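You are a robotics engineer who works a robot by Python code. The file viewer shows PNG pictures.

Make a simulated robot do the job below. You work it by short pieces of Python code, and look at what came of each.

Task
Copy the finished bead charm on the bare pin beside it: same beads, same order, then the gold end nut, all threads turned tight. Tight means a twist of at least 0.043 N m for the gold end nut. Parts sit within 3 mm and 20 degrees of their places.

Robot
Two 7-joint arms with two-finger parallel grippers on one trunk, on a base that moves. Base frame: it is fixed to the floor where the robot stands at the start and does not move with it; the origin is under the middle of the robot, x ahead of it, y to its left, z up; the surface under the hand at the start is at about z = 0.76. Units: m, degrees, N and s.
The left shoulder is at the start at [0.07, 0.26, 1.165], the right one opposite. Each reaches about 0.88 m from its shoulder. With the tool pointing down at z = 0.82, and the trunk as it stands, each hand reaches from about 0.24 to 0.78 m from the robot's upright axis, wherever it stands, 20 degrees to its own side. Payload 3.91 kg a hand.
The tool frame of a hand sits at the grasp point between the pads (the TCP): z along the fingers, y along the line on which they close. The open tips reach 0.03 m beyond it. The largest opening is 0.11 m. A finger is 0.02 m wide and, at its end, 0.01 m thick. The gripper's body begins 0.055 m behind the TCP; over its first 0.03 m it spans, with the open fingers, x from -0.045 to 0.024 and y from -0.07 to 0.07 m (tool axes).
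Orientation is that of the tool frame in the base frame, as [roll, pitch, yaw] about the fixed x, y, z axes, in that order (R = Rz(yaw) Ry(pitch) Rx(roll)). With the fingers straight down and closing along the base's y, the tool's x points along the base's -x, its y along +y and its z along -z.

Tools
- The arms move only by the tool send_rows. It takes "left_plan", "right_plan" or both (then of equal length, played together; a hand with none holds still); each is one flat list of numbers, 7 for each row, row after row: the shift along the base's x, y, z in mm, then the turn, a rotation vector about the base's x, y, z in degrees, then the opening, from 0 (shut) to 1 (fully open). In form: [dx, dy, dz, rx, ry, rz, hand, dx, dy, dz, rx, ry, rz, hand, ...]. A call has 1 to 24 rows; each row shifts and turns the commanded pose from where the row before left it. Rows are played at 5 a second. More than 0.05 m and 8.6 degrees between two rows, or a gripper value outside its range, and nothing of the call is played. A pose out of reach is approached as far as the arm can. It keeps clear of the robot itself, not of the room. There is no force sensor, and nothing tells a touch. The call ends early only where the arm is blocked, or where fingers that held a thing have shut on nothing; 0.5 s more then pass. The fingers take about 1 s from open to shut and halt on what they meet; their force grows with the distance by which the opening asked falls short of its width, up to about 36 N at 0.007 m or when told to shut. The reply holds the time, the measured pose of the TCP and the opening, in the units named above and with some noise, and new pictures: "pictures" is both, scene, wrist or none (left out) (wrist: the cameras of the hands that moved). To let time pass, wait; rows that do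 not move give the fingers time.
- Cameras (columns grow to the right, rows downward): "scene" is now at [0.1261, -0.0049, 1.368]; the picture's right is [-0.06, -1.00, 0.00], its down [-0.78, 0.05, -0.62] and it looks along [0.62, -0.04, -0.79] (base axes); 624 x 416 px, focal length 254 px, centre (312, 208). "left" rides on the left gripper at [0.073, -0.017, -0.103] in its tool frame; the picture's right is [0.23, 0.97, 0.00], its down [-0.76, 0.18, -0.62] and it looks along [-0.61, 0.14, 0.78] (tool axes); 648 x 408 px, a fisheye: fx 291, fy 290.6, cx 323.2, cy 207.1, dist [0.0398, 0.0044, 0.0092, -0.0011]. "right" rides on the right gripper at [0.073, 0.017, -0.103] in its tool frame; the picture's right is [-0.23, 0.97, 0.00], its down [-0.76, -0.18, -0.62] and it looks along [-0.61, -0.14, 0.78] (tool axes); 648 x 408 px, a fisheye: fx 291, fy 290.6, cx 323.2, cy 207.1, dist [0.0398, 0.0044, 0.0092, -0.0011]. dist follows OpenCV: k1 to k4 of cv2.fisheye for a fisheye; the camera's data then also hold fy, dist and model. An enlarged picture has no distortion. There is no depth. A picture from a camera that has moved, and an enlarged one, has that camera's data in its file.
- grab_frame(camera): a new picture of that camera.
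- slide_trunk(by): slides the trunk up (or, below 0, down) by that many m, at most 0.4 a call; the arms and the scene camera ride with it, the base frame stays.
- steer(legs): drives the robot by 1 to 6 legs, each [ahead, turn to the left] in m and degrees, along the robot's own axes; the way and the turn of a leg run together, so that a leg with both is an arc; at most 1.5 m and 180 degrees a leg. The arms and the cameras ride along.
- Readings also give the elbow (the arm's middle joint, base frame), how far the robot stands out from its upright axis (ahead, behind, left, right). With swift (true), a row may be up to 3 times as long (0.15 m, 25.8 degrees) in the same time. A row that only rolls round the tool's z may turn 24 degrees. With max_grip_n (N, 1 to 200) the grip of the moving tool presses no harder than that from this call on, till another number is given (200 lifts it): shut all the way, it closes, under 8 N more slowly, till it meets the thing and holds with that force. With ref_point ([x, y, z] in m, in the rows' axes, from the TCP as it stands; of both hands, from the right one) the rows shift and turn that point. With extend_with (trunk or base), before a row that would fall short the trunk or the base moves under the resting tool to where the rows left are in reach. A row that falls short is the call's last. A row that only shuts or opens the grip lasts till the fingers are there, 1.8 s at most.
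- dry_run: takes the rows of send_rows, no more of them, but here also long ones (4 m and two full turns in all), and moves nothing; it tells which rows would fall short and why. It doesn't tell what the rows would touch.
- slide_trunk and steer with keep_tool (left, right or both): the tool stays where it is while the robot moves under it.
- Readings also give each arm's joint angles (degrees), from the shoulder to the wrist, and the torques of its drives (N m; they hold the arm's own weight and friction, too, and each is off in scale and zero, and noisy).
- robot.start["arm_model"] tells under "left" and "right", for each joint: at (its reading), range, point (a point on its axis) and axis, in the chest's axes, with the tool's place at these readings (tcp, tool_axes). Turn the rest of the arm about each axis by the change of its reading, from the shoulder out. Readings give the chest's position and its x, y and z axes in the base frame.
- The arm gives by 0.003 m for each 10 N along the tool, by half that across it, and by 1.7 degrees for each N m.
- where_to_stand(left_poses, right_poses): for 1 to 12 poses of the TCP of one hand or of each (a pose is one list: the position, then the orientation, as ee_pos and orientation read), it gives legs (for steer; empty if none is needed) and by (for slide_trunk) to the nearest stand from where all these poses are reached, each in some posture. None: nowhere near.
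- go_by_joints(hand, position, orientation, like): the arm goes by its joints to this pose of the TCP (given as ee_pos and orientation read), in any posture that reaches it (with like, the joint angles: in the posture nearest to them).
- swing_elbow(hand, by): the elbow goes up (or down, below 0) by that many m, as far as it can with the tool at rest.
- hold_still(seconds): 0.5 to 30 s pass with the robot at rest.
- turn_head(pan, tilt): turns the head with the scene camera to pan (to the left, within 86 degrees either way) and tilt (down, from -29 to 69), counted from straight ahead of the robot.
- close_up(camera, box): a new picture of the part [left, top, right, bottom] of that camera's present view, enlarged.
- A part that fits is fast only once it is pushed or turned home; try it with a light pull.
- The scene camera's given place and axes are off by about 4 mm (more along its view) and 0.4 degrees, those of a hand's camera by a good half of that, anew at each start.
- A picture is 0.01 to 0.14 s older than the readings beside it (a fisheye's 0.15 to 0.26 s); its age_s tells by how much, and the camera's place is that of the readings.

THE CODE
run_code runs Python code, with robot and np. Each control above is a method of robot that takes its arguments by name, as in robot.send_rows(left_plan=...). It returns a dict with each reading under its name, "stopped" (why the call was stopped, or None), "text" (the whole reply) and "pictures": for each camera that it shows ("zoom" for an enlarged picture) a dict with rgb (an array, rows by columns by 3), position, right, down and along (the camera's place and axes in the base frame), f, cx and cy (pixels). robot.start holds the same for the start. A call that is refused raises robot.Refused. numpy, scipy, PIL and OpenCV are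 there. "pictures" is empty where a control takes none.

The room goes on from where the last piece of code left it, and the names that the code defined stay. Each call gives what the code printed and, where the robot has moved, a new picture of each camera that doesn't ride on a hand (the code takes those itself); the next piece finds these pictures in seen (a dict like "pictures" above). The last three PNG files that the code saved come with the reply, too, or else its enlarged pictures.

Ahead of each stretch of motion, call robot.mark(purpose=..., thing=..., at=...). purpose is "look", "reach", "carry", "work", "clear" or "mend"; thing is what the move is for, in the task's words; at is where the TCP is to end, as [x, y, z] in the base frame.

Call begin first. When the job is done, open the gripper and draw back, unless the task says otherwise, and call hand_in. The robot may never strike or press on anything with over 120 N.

Request:
begin()

```text
The code runs in /workdir/runs/start0.
clock: 0.0
left_ee_pos: [0.5543, 0.3051, 1.0862]
left_orientation: [-180.0, -0.1, 180.0]
left_finger_gap: 0.1099
left_joint angles: [126.0, 31.9, -117.8, 89.4, -83.6, 30.0, 141.6]
left_joint torques: [27.64, -3.19, 5.95, -4.36, -0.14, 0.22, -0.12]
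left_elbow: [0.3519, 0.4366, 1.349]
right_ee_pos: [0.5691, -0.2528, 1.0839]
right_orientation: [180.0, 0.0, -180.0]
right_finger_gap: 0.1099
right_joint angles: [123.3, 25.5, -114.6, 85.8, -83.6, 30.3, 145.4]
right_joint torques: [20.65, 0.47, 6.71, -2.42, -0.09, 0.04, -0.1]
right_elbow: [0.3763, -0.3985, 1.3477]
trunk travel left (down, up): [-0.675, 0.265]
robot x, y, heading: [0.0025, -0.0032, -0.2]
stands out: [0.622, 0.284, 0.519, 0.478]
chest position: [-0.0012, -0.0004, 1.1654]
chest axes: [[1.0, 0.0, -0.0002], [0.0, 1.0, 0.0], [0.0002, 0.0, 1.0]]
head pan, tilt: [-3.7, 51.8]
at 0 s; pictures: scene
```

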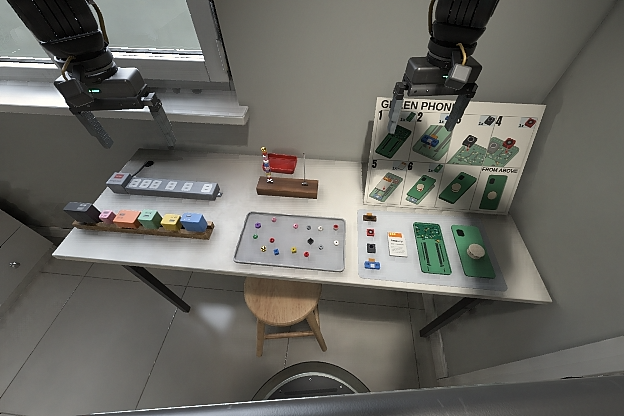

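```python
from PIL import Image
print(robot.start.keys())
print(robot.start['arm_model'])
r1=robot.close_up(camera='scene',box=[240,135,336,205])
r2=robot.close_up(camera='scene',box=[230,200,350,280])
for r in (r1,r2):
    print(r['text']); z=r['pictures']['zoom']; print({k:v for k,v in z.items() if k!='rgb'},z['rgb'].shape)
```

```text
dict_keys(['stopped', 'text', 'clock', 'left_ee_pos', 'left_orientation', 'left_finger_gap', 'left_joint angles', 'left_joint torques', 'left_elbow', 'right_ee_pos', 'right_orientation', 'right_finger_gap', 'right_joint angles', 'right_joint torques', 'right_elbow', 'trunk travel left (down, up)', 'robot x, y, heading', 'stands out', 'chest position', 'chest axes', 'head pan, tilt', 'pictures', 'arm_model'])
{'left': {'at': [126.02, 31.94, -117.79, 89.35, -83.65, 30.04, 141.63], 'range': [[-66.0, 170.0], [-23.0, 147.0], [-147.0, 147.0], [2.0, 144.0], [-84.0, 84.0], [-115.0, 115.0], [-172.0, 172.0]], 'point': [[0.0698, 0.1878, 0.0001], [0.0698, 0.2601, 0.0001], [0.1477, 0.3202, 0.0568], [0.3497, 0.437, 0.1859], [0.524, 0.2808, 0.1791], [0.5544, 0.3049, 0.112], [0.5544, 0.3049, 0.057]], 'axis': [[0.0, -1.0, 0.0], [-0.5883, 0.0, 0.8087], [-0.6862, -0.529, -0.4992], [0.321, 0.3956, -0.8605], [-0.6788, -0.5374, -0.5004], [-0.6208, 0.7839, 0.0003], [0.0003, -0.0001, 1.0]], 'slides': [False, False, False, False, False, False, False], 'tcp': [0.5543, 0.305, -0.078], 'tool_axes': [[-1.0, -0.0002, 0.0003], [-0.0002, 1.0, 0.0001], [-0.0003, 0.0001, -1.0]]}, 'right': {'at': [123.29, 25.5, -114.56, 85.76, -83.65, 30.26, 145.44], 'range': [[-66.0, 170.0], [-23.0, 147.0], [-147.0, 147.0], [2.0, 144.0], [-84.0, 84.0], [-115.0, 115.0], [-172.0, 172.0]], 'point': [[0.0698, -0.1878, 0.0001], [0.0698, -0.2602, 0.0001], [0.1554, -0.309, 0.0563], [0.3725, -0.3976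, 0.1835], [0.536, -0.2302, 0.1769], [0.5682, -0.2524, 0.11], [0.5682, -0.2524, 0.055]], 'axis': [[0.0, -1.0, 0.0], [0.549, 0.0, -0.8358], [0.7544, -0.4305, 0.4955], [-0.3497, 0.3752, 0.8584], [0.7113, -0.4899, 0.5039], [0.5672, 0.8236, 0.0], [0.0001, 0.0, -1.0]], 'slides': [False, False, False, False, False, False, False], 'tcp': [0.5682, -0.2524, -0.08], 'tool_axes': [[-1.0, 0.0, -0.0001], [0.0, 1.0, 0.0], [0.0001, 0.0, -1.0]]}}
5.94 times; it has an f, cx and cy of its own
{'position': array([ 0.1261, -0.0049,  1.368 ]), 'right': array([-0.0643, -0.9979,  0.    ]), 'down': array([-0.7849,  0.0506, -0.6176]), 'along': array([ 0.6163, -0.0398, -0.7865]), 'f': 1511.6, 'cx': 454.6, 'cy': 433.8, 'age_s': 0.118} (416, 624, 3)
5.20 times; it has an f, cx and cy of its own
{'position': array([ 0.1261, -0.0049,  1.368 ]), 'right': array([-0.0643, -0.9979,  0.    ]), 'down': array([-0.7849,  0.0506, -0.6176]), 'along': array([ 0.6163, -0.0398, -0.7865]), 'f': 1322.6, 'cx': 426.4, 'cy': 41.6, 'age_s': 0.118} (416, 624, 3)
at 0 s; pictures: 002_zoom.png, 003_zoom.png
```

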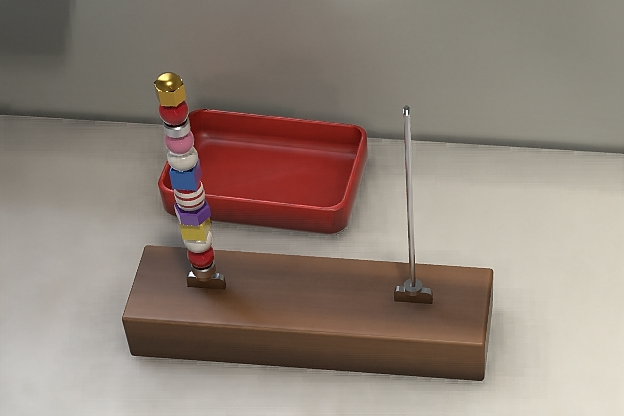

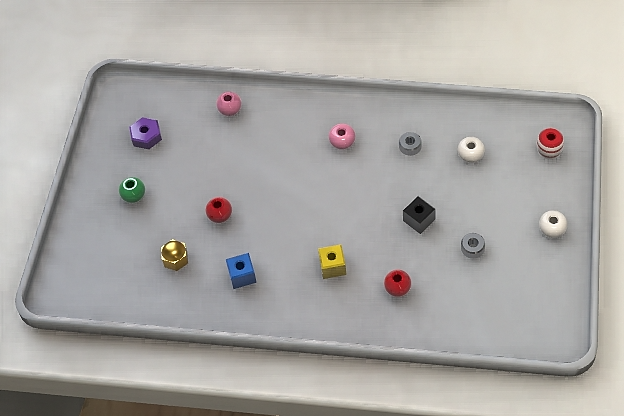

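```python
import cv2
def zoom(cam,box,name=None,scale=1):
    r=robot.close_up(camera=cam,box=box); z=r['pictures']['zoom']
    if name:
        im=Image.fromarray(z['rgb']); im=im.resize((int(im.width*scale),int(im.height*scale)),Image.LANCZOS); im.save(name)
    return z
zA=zoom('scene',[235,143,295,183],'a.png',2)
zB=zoom('scene',[245,215,305,260],'b.png',2)
zC=zoom('scene',[285,215,345,260],'c.png',2)
for z in (zA,zB,zC): print(z['f'],z['cx'],z['cy'],z['rgb'].shape)
Z1=r1['pictures']['zoom'];Z2=r2['pictures']['zoom']
```

```text
2645.3 800.8 676.0 (416, 624, 3)
2351.4 654.0 -64.7 (416, 624, 3)
2351.4 284.3 -64.7 (416, 624, 3)
at 0 s; pictures: a.png, b.png, c.png
```

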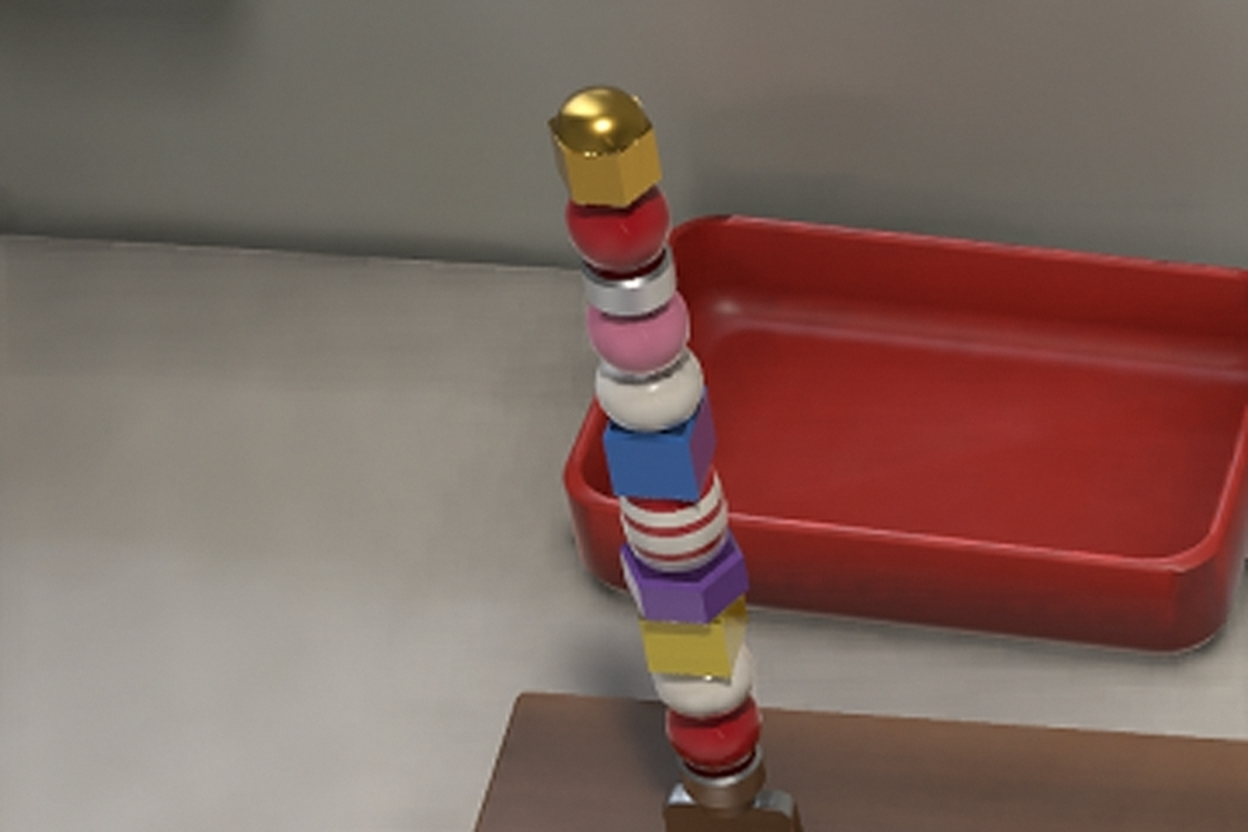

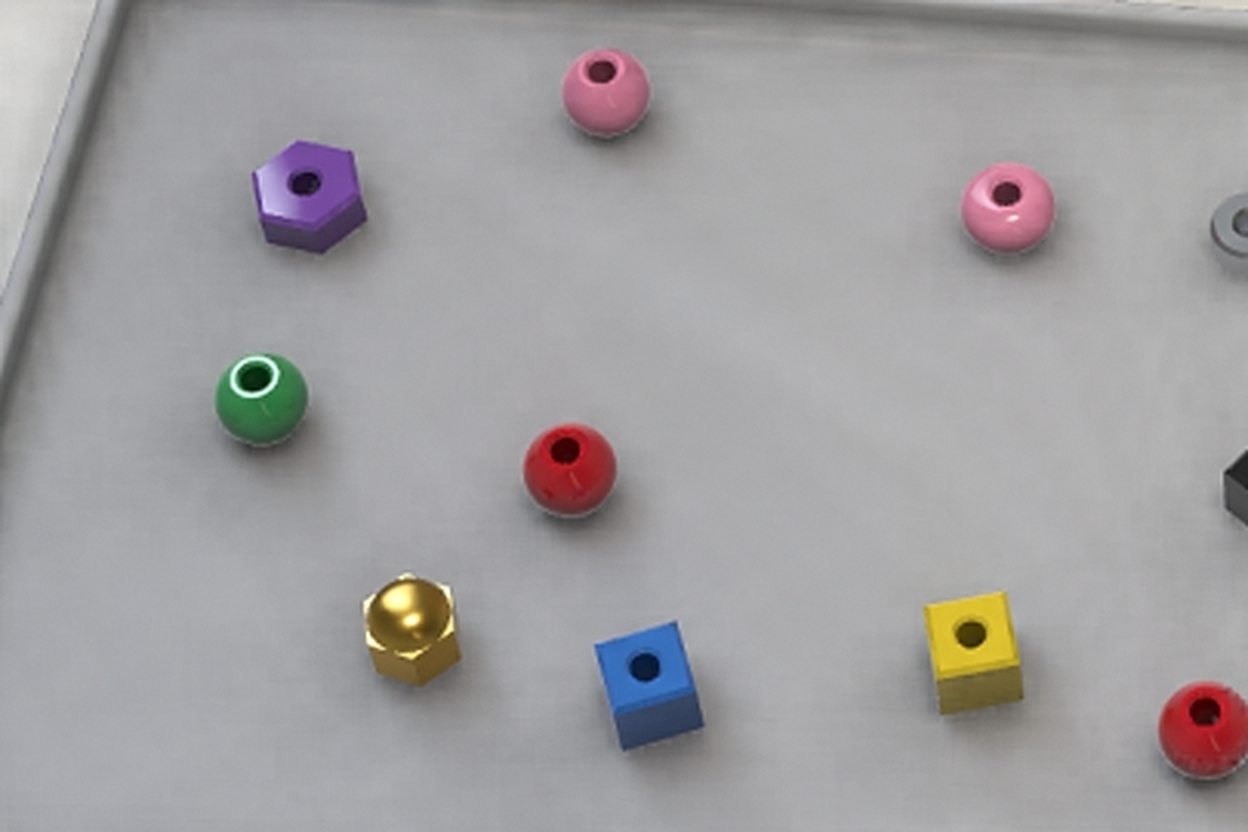

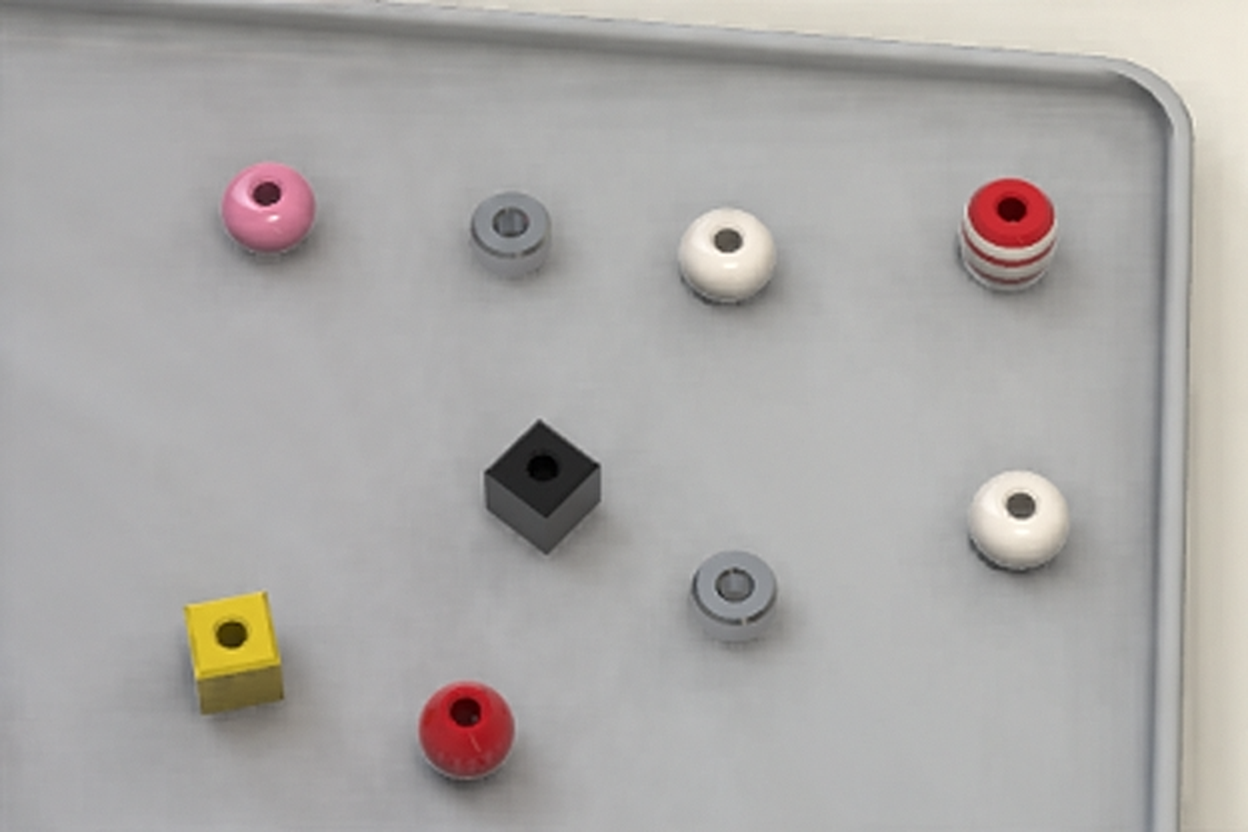

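```python
zA1=zoom('scene',[250,143,280,163]); zA2=zoom('scene',[252,157,282,177]); zA3=zoom('scene',[254,170,284,190]); zA4=zoom('scene',[290,170,320,190])
Image.fromarray(np.vstack([np.hstack([zA1['rgb'],zA2['rgb']]),np.hstack([zA3['rgb'],zA4['rgb']])])).save('a.png')
gl=robot.grab_frame(camera='left'); gr=robot.grab_frame(camera='right')
print(gl['text']); print({k:v for k,v in gl['pictures']['left'].items() if k!='rgb'})
print({k:v for k,v in gr['pictures']['right'].items() if k!='rgb'})
Image.fromarray(gl['pictures']['left']['rgb']).resize((1296,816),Image.LANCZOS).save('b.png')
Image.fromarray(gr['pictures']['right']['rgb']).resize((1296,816),Image.LANCZOS).save('c.png')
```

```text
taken
{'position': array([0.4821, 0.2889, 1.1896]), 'right': array([-0.2284,  0.9736,  0.0017]), 'down': array([0.7623, 0.1777, 0.6223]), 'along': array([ 0.6056,  0.1434, -0.7828]), 'f': 291.0, 'cx': 323.2, 'cy': 207.1, 'fy': 290.6, 'dist': array([ 0.0398,  0.0044,  0.0092, -0.0011]), 'model': 'fisheye', 'age_s': 0.215}
{'position': array([ 0.4958, -0.2359,  1.1864]), 'right': array([2.282e-01, 9.737e-01, 4.000e-04]), 'down': array([ 0.7625, -0.1789,  0.6217]), 'along': array([ 0.6054, -0.1416, -0.7832]), 'f': 291.0, 'cx': 323.2, 'cy': 207.1, 'fy': 290.6, 'dist': array([ 0.0398,  0.0044,  0.0092, -0.0011]), 'model': 'fisheye', 'age_s': 0.232}
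at 0 s; pictures: a.png, b.png, c.png
```

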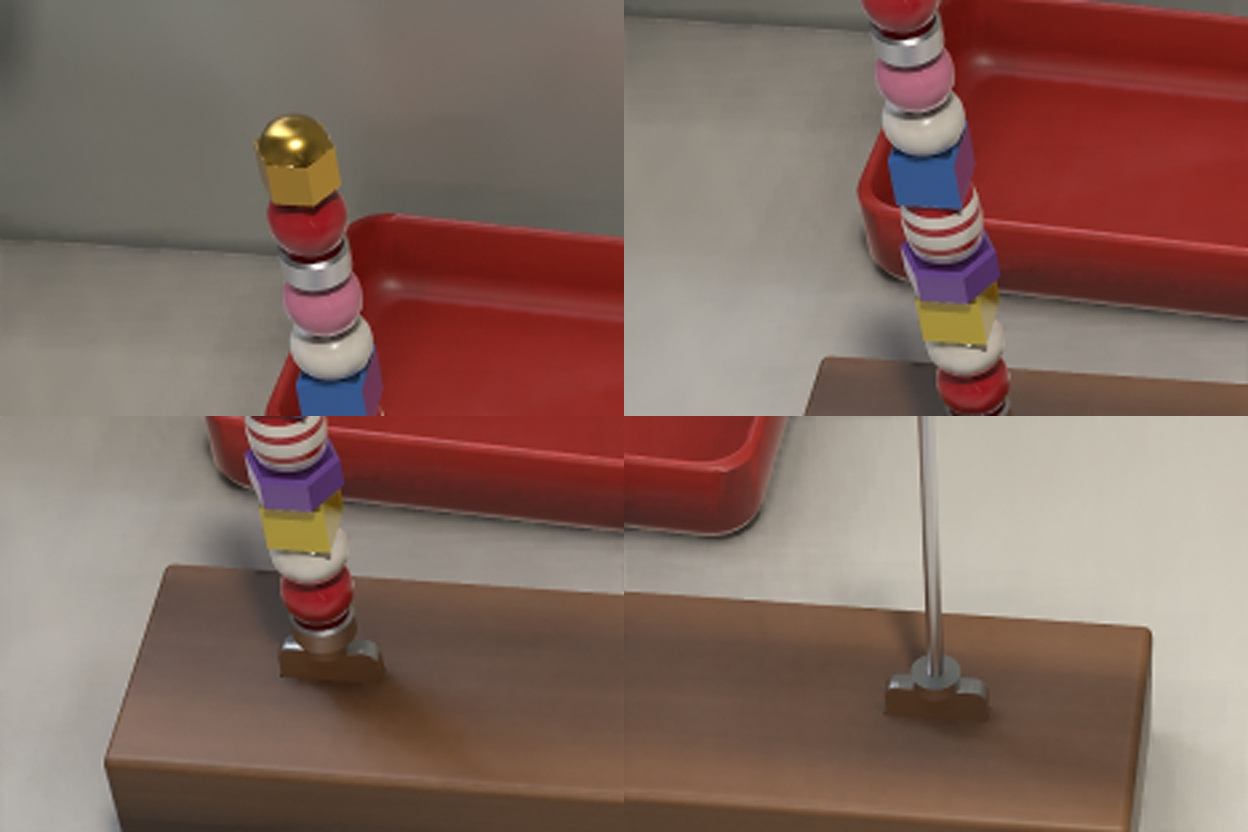

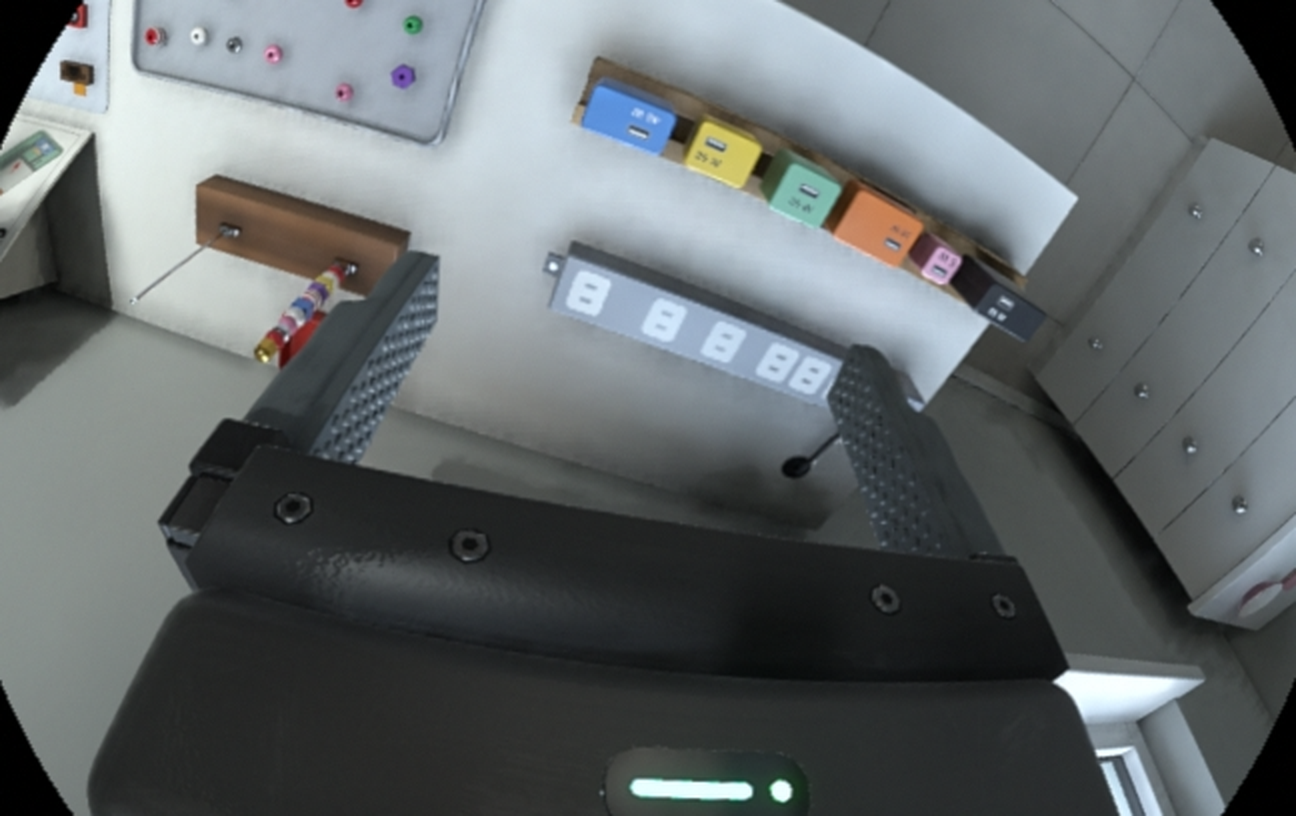

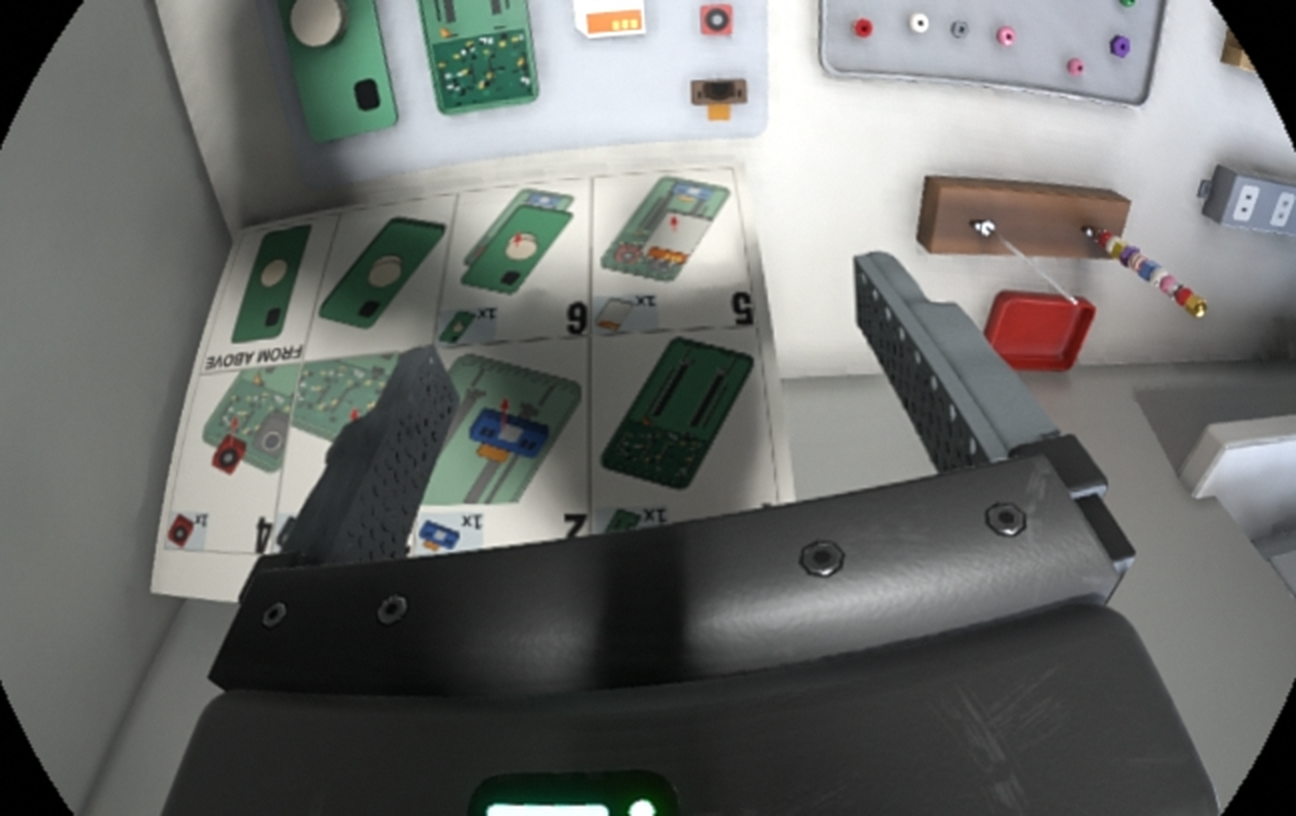

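```python
zL1=zoom('left',[50,85,210,195],'a.png',2)
zR1=zoom('right',[460,80,620,180],'b.png',2)
zL2=zoom('left',[60,0,230,75]); zR2=zoom('right',[410,0,580,65])
print(zL2['rgb'].shape,zR2['rgb'].shape)
Image.fromarray(np.vstack([zL2['rgb'],zR2['rgb']])).resize((1296,1632),Image.LANCZOS).save('c.png')
for z in (zL1,zR1,zL2,zR2): print({k:v for k,v in z.items() if k!='rgb'})
```

```text
(648, 648, 3) (648, 648, 3)
{'position': array([0.4821, 0.2889, 1.1896]), 'right': array([-0.2284,  0.9736,  0.0017]), 'down': array([0.7623, 0.1777, 0.6223]), 'along': array([ 0.6056,  0.1434, -0.7828]), 'f': 679.7, 'cx': 924.8, 'cy': 545.6, 'age_s': 0.215}
{'position': array([ 0.4958, -0.2359,  1.1864]), 'right': array([2.282e-01, 9.737e-01, 4.000e-04]), 'down': array([ 0.7625, -0.1789,  0.6217]), 'along': array([ 0.6054, -0.1416, -0.7832]), 'f': 595.6, 'cx': -300.6, 'cy': 557.0, 'age_s': 0.232}
{'position': array([0.4821, 0.2889, 1.1896]), 'right': array([-0.2284,  0.9736,  0.0017]), 'down': array([0.7623, 0.1777, 0.6223]), 'along': array([ 0.6056,  0.1434, -0.7828]), 'f': 578.1, 'cx': 851.6, 'cy': 803.8, 'age_s': 0.215}
{'position': array([ 0.4958, -0.2359,  1.1864]), 'right': array([2.282e-01, 9.737e-01, 4.000e-04]), 'down': array([ 0.7625, -0.1789,  0.6217]), 'along': array([ 0.6054, -0.1416, -0.7832]), 'f': 598.9, 'cx': -197.9, 'cy': 827.5, 'age_s': 0.232}
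at 0 s; pictures: a.png, b.png, c.png
```

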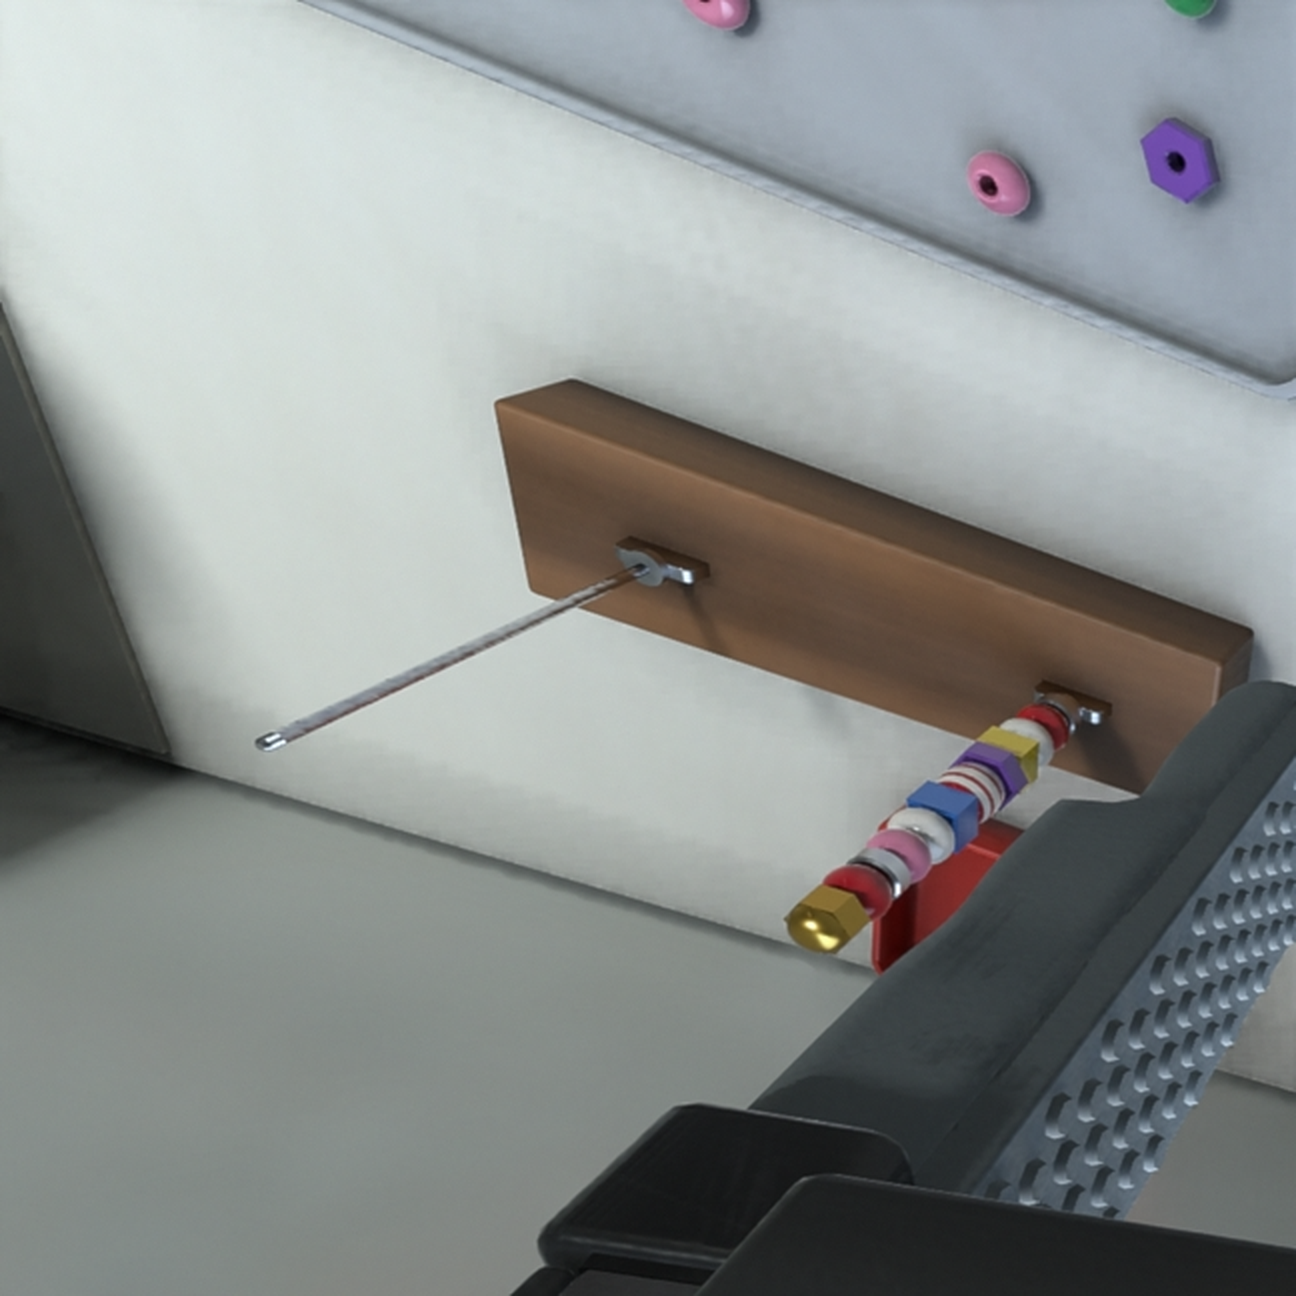

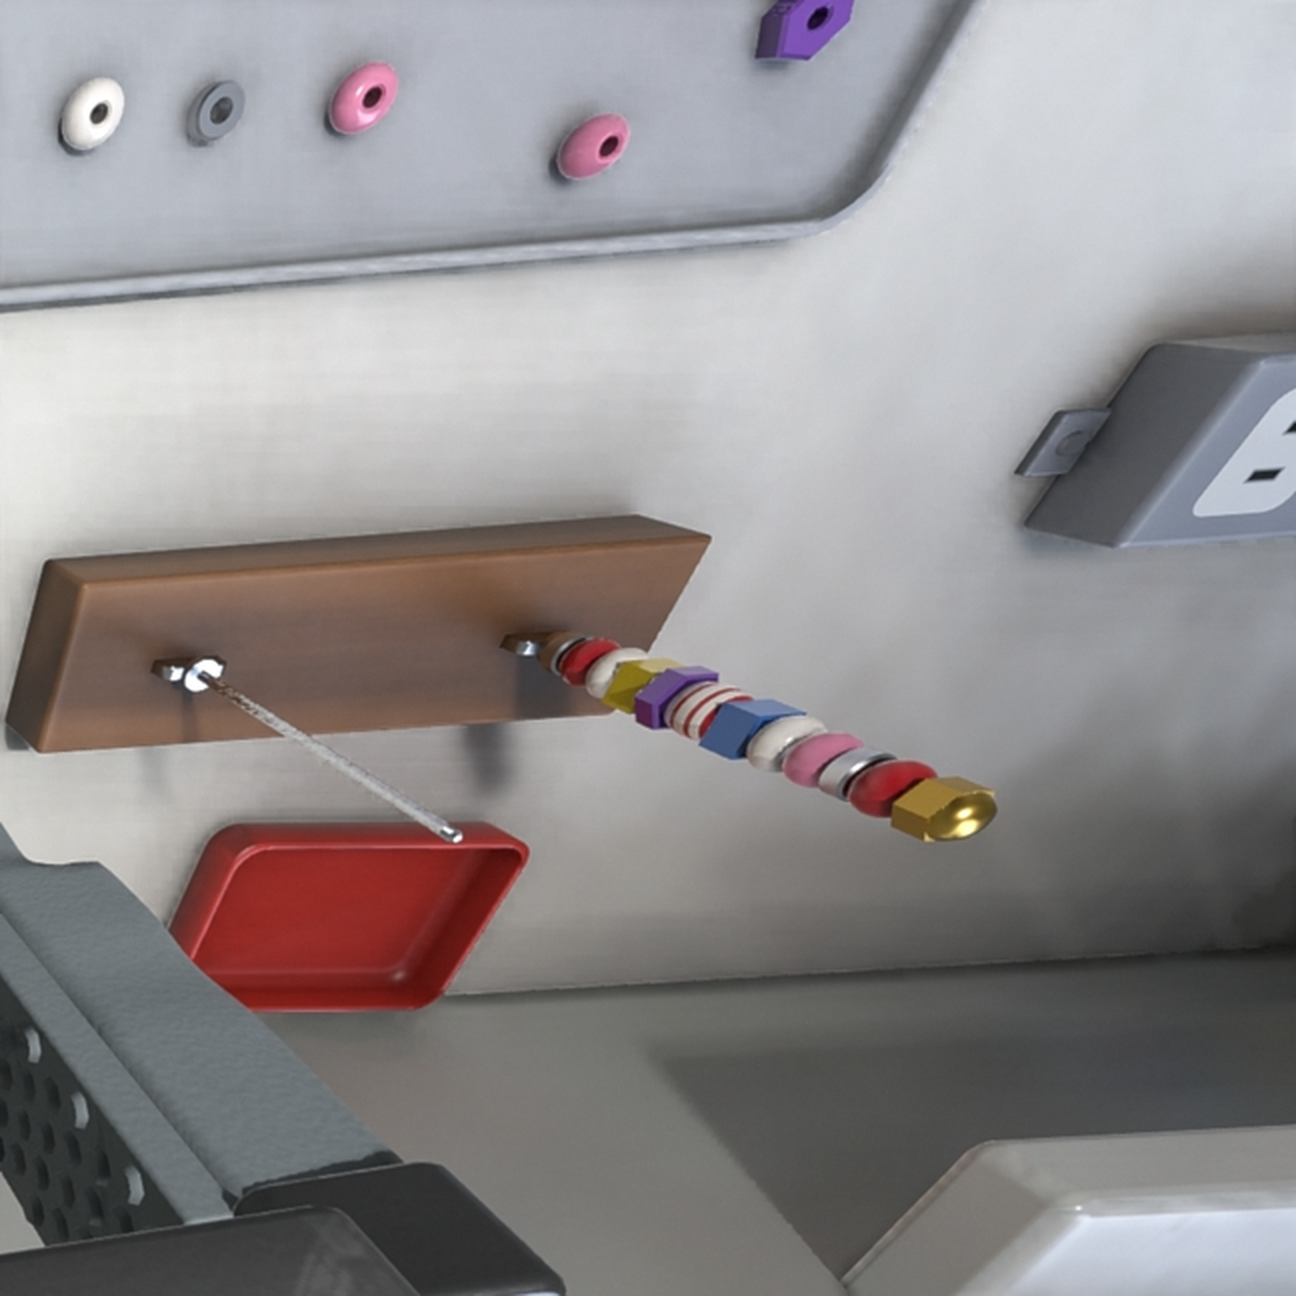

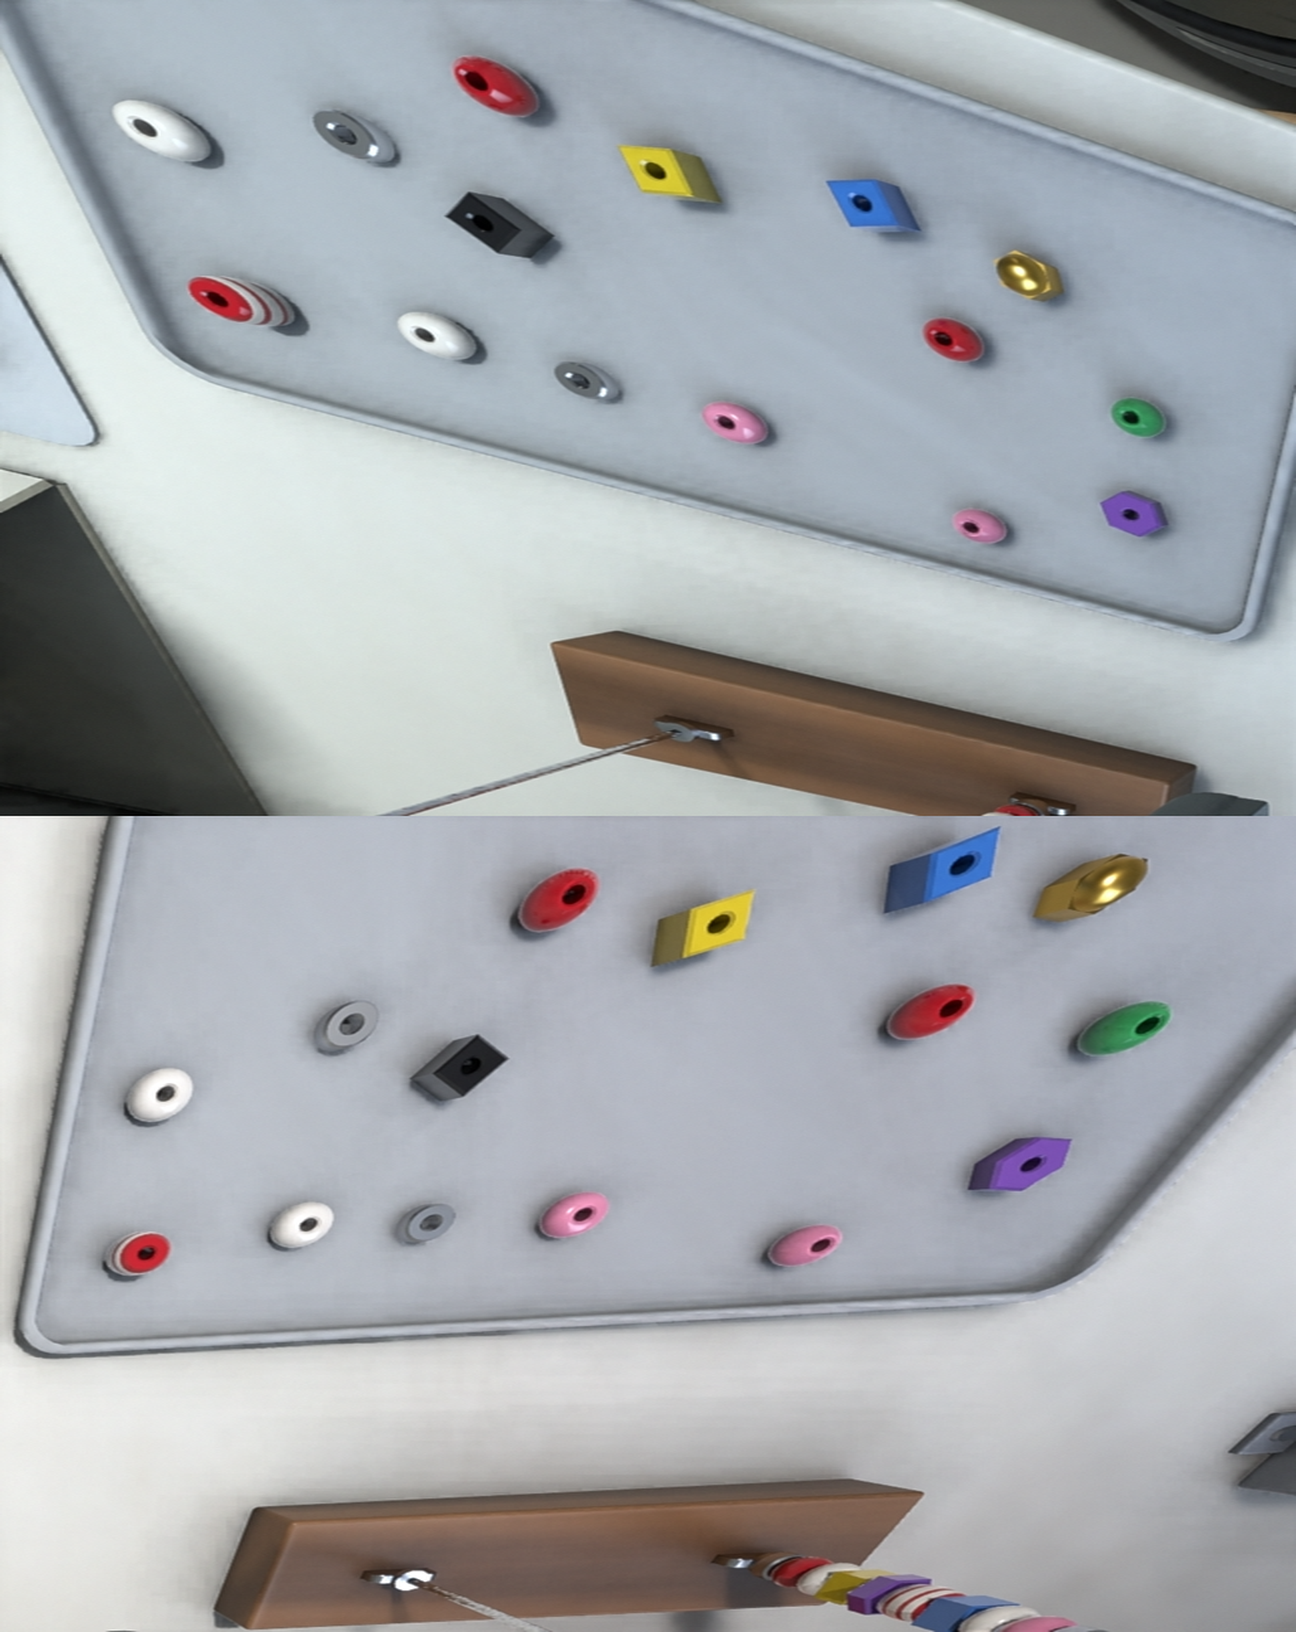

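```python
from scipy.spatial.transform import Rotation as Rot
from scipy.optimize import least_squares
np.set_printoptions(precision=4,suppress=True,linewidth=150)
def camR(z):
    M=np.array([z['right'],z['down'],z['along']]).T
    u,s,vt=np.linalg.svd(M); return u@vt
def ray(z,u,v):
    d=camR(z)@np.array([(u-z['cx'])/z['f'],(v-z['cy'])/z['f'],1]); return np.array(z['position']),d/np.linalg.norm(d)
def proj(z,P):
    q=camR(z).T@(np.array(P)-z['position']); 
    if z.get('model')=='fisheye':
        r=np.hypot(q[0],q[1]); th=np.arctan2(r,q[2]); k=z['dist']; td=th*(1+k[0]*th**2+k[1]*th**4+k[2]*th**6+k[3]*th**8)
        return np.array([z['cx']+z['f']*td*q[0]/r,z['cy']+z['fy']*td*q[1]/r])
    return np.array([z['cx']+z['f']*q[0]/q[2],z['cy']+z['f']*q[1]/q[2]])
def tri(rays):
    A=np.zeros((3,3));b=np.zeros(3)
    for o,d in rays:
        M=np.eye(3)-np.outer(d,d);A+=M;b+=M@o
    P=np.linalg.solve(A,b); return P,[1000*np.linalg.norm(np.cross(P-o,d)) for o,d in rays]
def onz(z,u,v,h):
    o,d=ray(z,u,v); return o+d*(h-o[2])/d[2]
def sc(p,sx,sy=None,oy=0):
    sy=sy or sx; return ((p[0]+.5)/sx-.5,(p[1]-oy+.5)/sy-.5)
SB=dict(pinkround=(602,71),purple=(305,182),green=(254,376),redA=(566,450),blue=(645,666),yellow=(970,634))
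SC=dict(pinkrond=(267,193),spacerA=(510,222),whiteA=(728,240),stripe=(1011,209),black=(542,466),whiteB=(1020,505),spacerB=(734,584),redB=(465,711))
LL=dict(whiteB=(145,127),spacerB=(343,133),redB=(479,81),yellow=(655,170),blue=(862,203),black=(482,223),stripe=(216,298),whiteA=(424,335),spacerA=(579,380),pinkrond=(726,422),redA=(943,339),green=(1131,417),pinkround=(969,527),purple=(1130,514))
RR=dict(redB=(574,894),yellow=(718,923),blue=(962,864),redA=(951,1008),green=(1148,1024),purple=(1031,1163),pinkround=(821,1245),pinkrond=(583,1214),spacerA=(431,1222),whiteA=(309,1224),stripe=(146,1253),whiteB=(166,1093),spacerB=(352,1023),black=(470,1065))
OBS0={}
for k in LL:
    OBS0[k]=[('scene',zB,sc(SB[k],2)) if k in SB else ('scene',zC,sc(SC[k],2)),('left',zL2,sc(LL[k],2,1632/1296)),('right',zR2,sc(RR[k],2,1632/1296,816))]
OBS0['tip']=[('scene',Z1,(406,109)),('left',zL1,sc((264,742),2)),('right',zR1,sc((455,835),2))]
OBS0['pinbase']=[('scene',zA4,(935-624,672-416)),('left',zL1,sc((641,568),2)),('right',zR1,sc((203,675),2))]
P0={}
for k,o in OBS0.items():
    P,e=tri([ray(z,*p) for c,z,p in o]); P0[k]=P; print(k,P,np.round(e,1), tri([ray(z,*p) for c,z,p in o[1:]])[0])
```

```text
whiteB [ 0.4771 -0.0913  0.7667] [3.3 1.3 2.7] [ 0.478  -0.0893  0.7687]
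spacerB [ 0.4678 -0.0483  0.7644] [3.3 1.5 2.6] [ 0.4688 -0.0464  0.7664]
redB [ 0.4468 -0.0079  0.7698] [3.3 1.4 2.7] [ 0.4478 -0.0059  0.7718]
yellow [0.4613 0.0249 0.7702] [3.3 1.5 2.7] [0.4623 0.0267 0.7723]
blue [0.4591 0.0715 0.7704] [3.5 1.6 2.8] [0.46   0.0733 0.7726]
black [ 0.4864 -0.0215  0.77  ] [3.3 1.6 2.6] [ 0.4873 -0.0196  0.772 ]
stripe [ 0.5262 -0.0957  0.7716] [3.4 1.2 2.7] [ 0.5271 -0.0936  0.7737]
whiteA [ 0.5268 -0.0522  0.7669] [3.7 1.6 2.9] [ 0.5276 -0.0501  0.7691]
spacerA [ 0.5338 -0.0191  0.7643] [3.6 1.5 2.8] [ 0.5346 -0.0171  0.7664]
pinkrond [0.5399 0.0182 0.767 ] [3.7 1.5 2.9] [0.5407 0.0202 0.7692]
redA [0.4961 0.0842 0.7703] [3.8 1.7 2.9] [0.497  0.086  0.7727]
green [0.5115 0.131  0.7706] [3.7 1.7 2.8] [0.5122 0.1328 0.7729]
pinkround [0.5652 0.0808 0.7705] [4.  1.8 3. ] [0.5659 0.0826 0.7731]
purple [0.5494 0.1267 0.7664] [3.8 1.8 2.8] [0.5501 0.1284 0.7688]
tip [ 0.6784 -0.0152  0.9132] [4.1 1.4 3.1] [ 0.679  -0.0131  0.915 ]
pinbase [ 0.6784 -0.0153  0.7961] [4.4 1.6 3.2] [ 0.6789 -0.0132  0.7985]
at 0 s; pictures: none, as the robot has not moved
```

```python
fL1=zoom('left',[140,115,240,215]); fL2=zoom('left',[395,160,495,260]); fR1=zoom('right',[150,160,250,260]); fR2=zoom('right',[410,115,510,215])
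Image.fromarray(np.vstack([np.hstack([fL1['rgb'],fL2['rgb']]),np.hstack([fR1['rgb'],fR2['rgb']])])).save('a.png')
sR=zoom('scene',[360,35,510,135],'b.png',2)
sL=zoom('scene',[40,55,190,155],'c.png',2)
for z in (fL1,fL2,fR1,fR2,sR,sL): print(z['f'],z['cx'],z['cy'],z['position'])
print('wall foot',onz(Z1,100,121,0.756),onz(Z1,600,151,0.756))
```

```text
1457.7 1075.0 572.0 [0.4821 0.2889 1.1896]
1564.7 -393.0 306.0 [0.4821 0.2889 1.1896]
1559.6 1047.8 306.1 [ 0.4958 -0.2359  1.1864]
1440.3 -441.6 570.6 [ 0.4958 -0.2359  1.1864]
1058.1 -199.7 719.7 [ 0.1261 -0.0049  1.368 ]
1058.1 1131.5 636.5 [ 0.1261 -0.0049  1.368 ]
wall foot [0.8636 0.1659 0.756 ] [ 0.8165 -0.1373  0.756 ]
at 0 s; pictures: a.png, b.png, c.png
```

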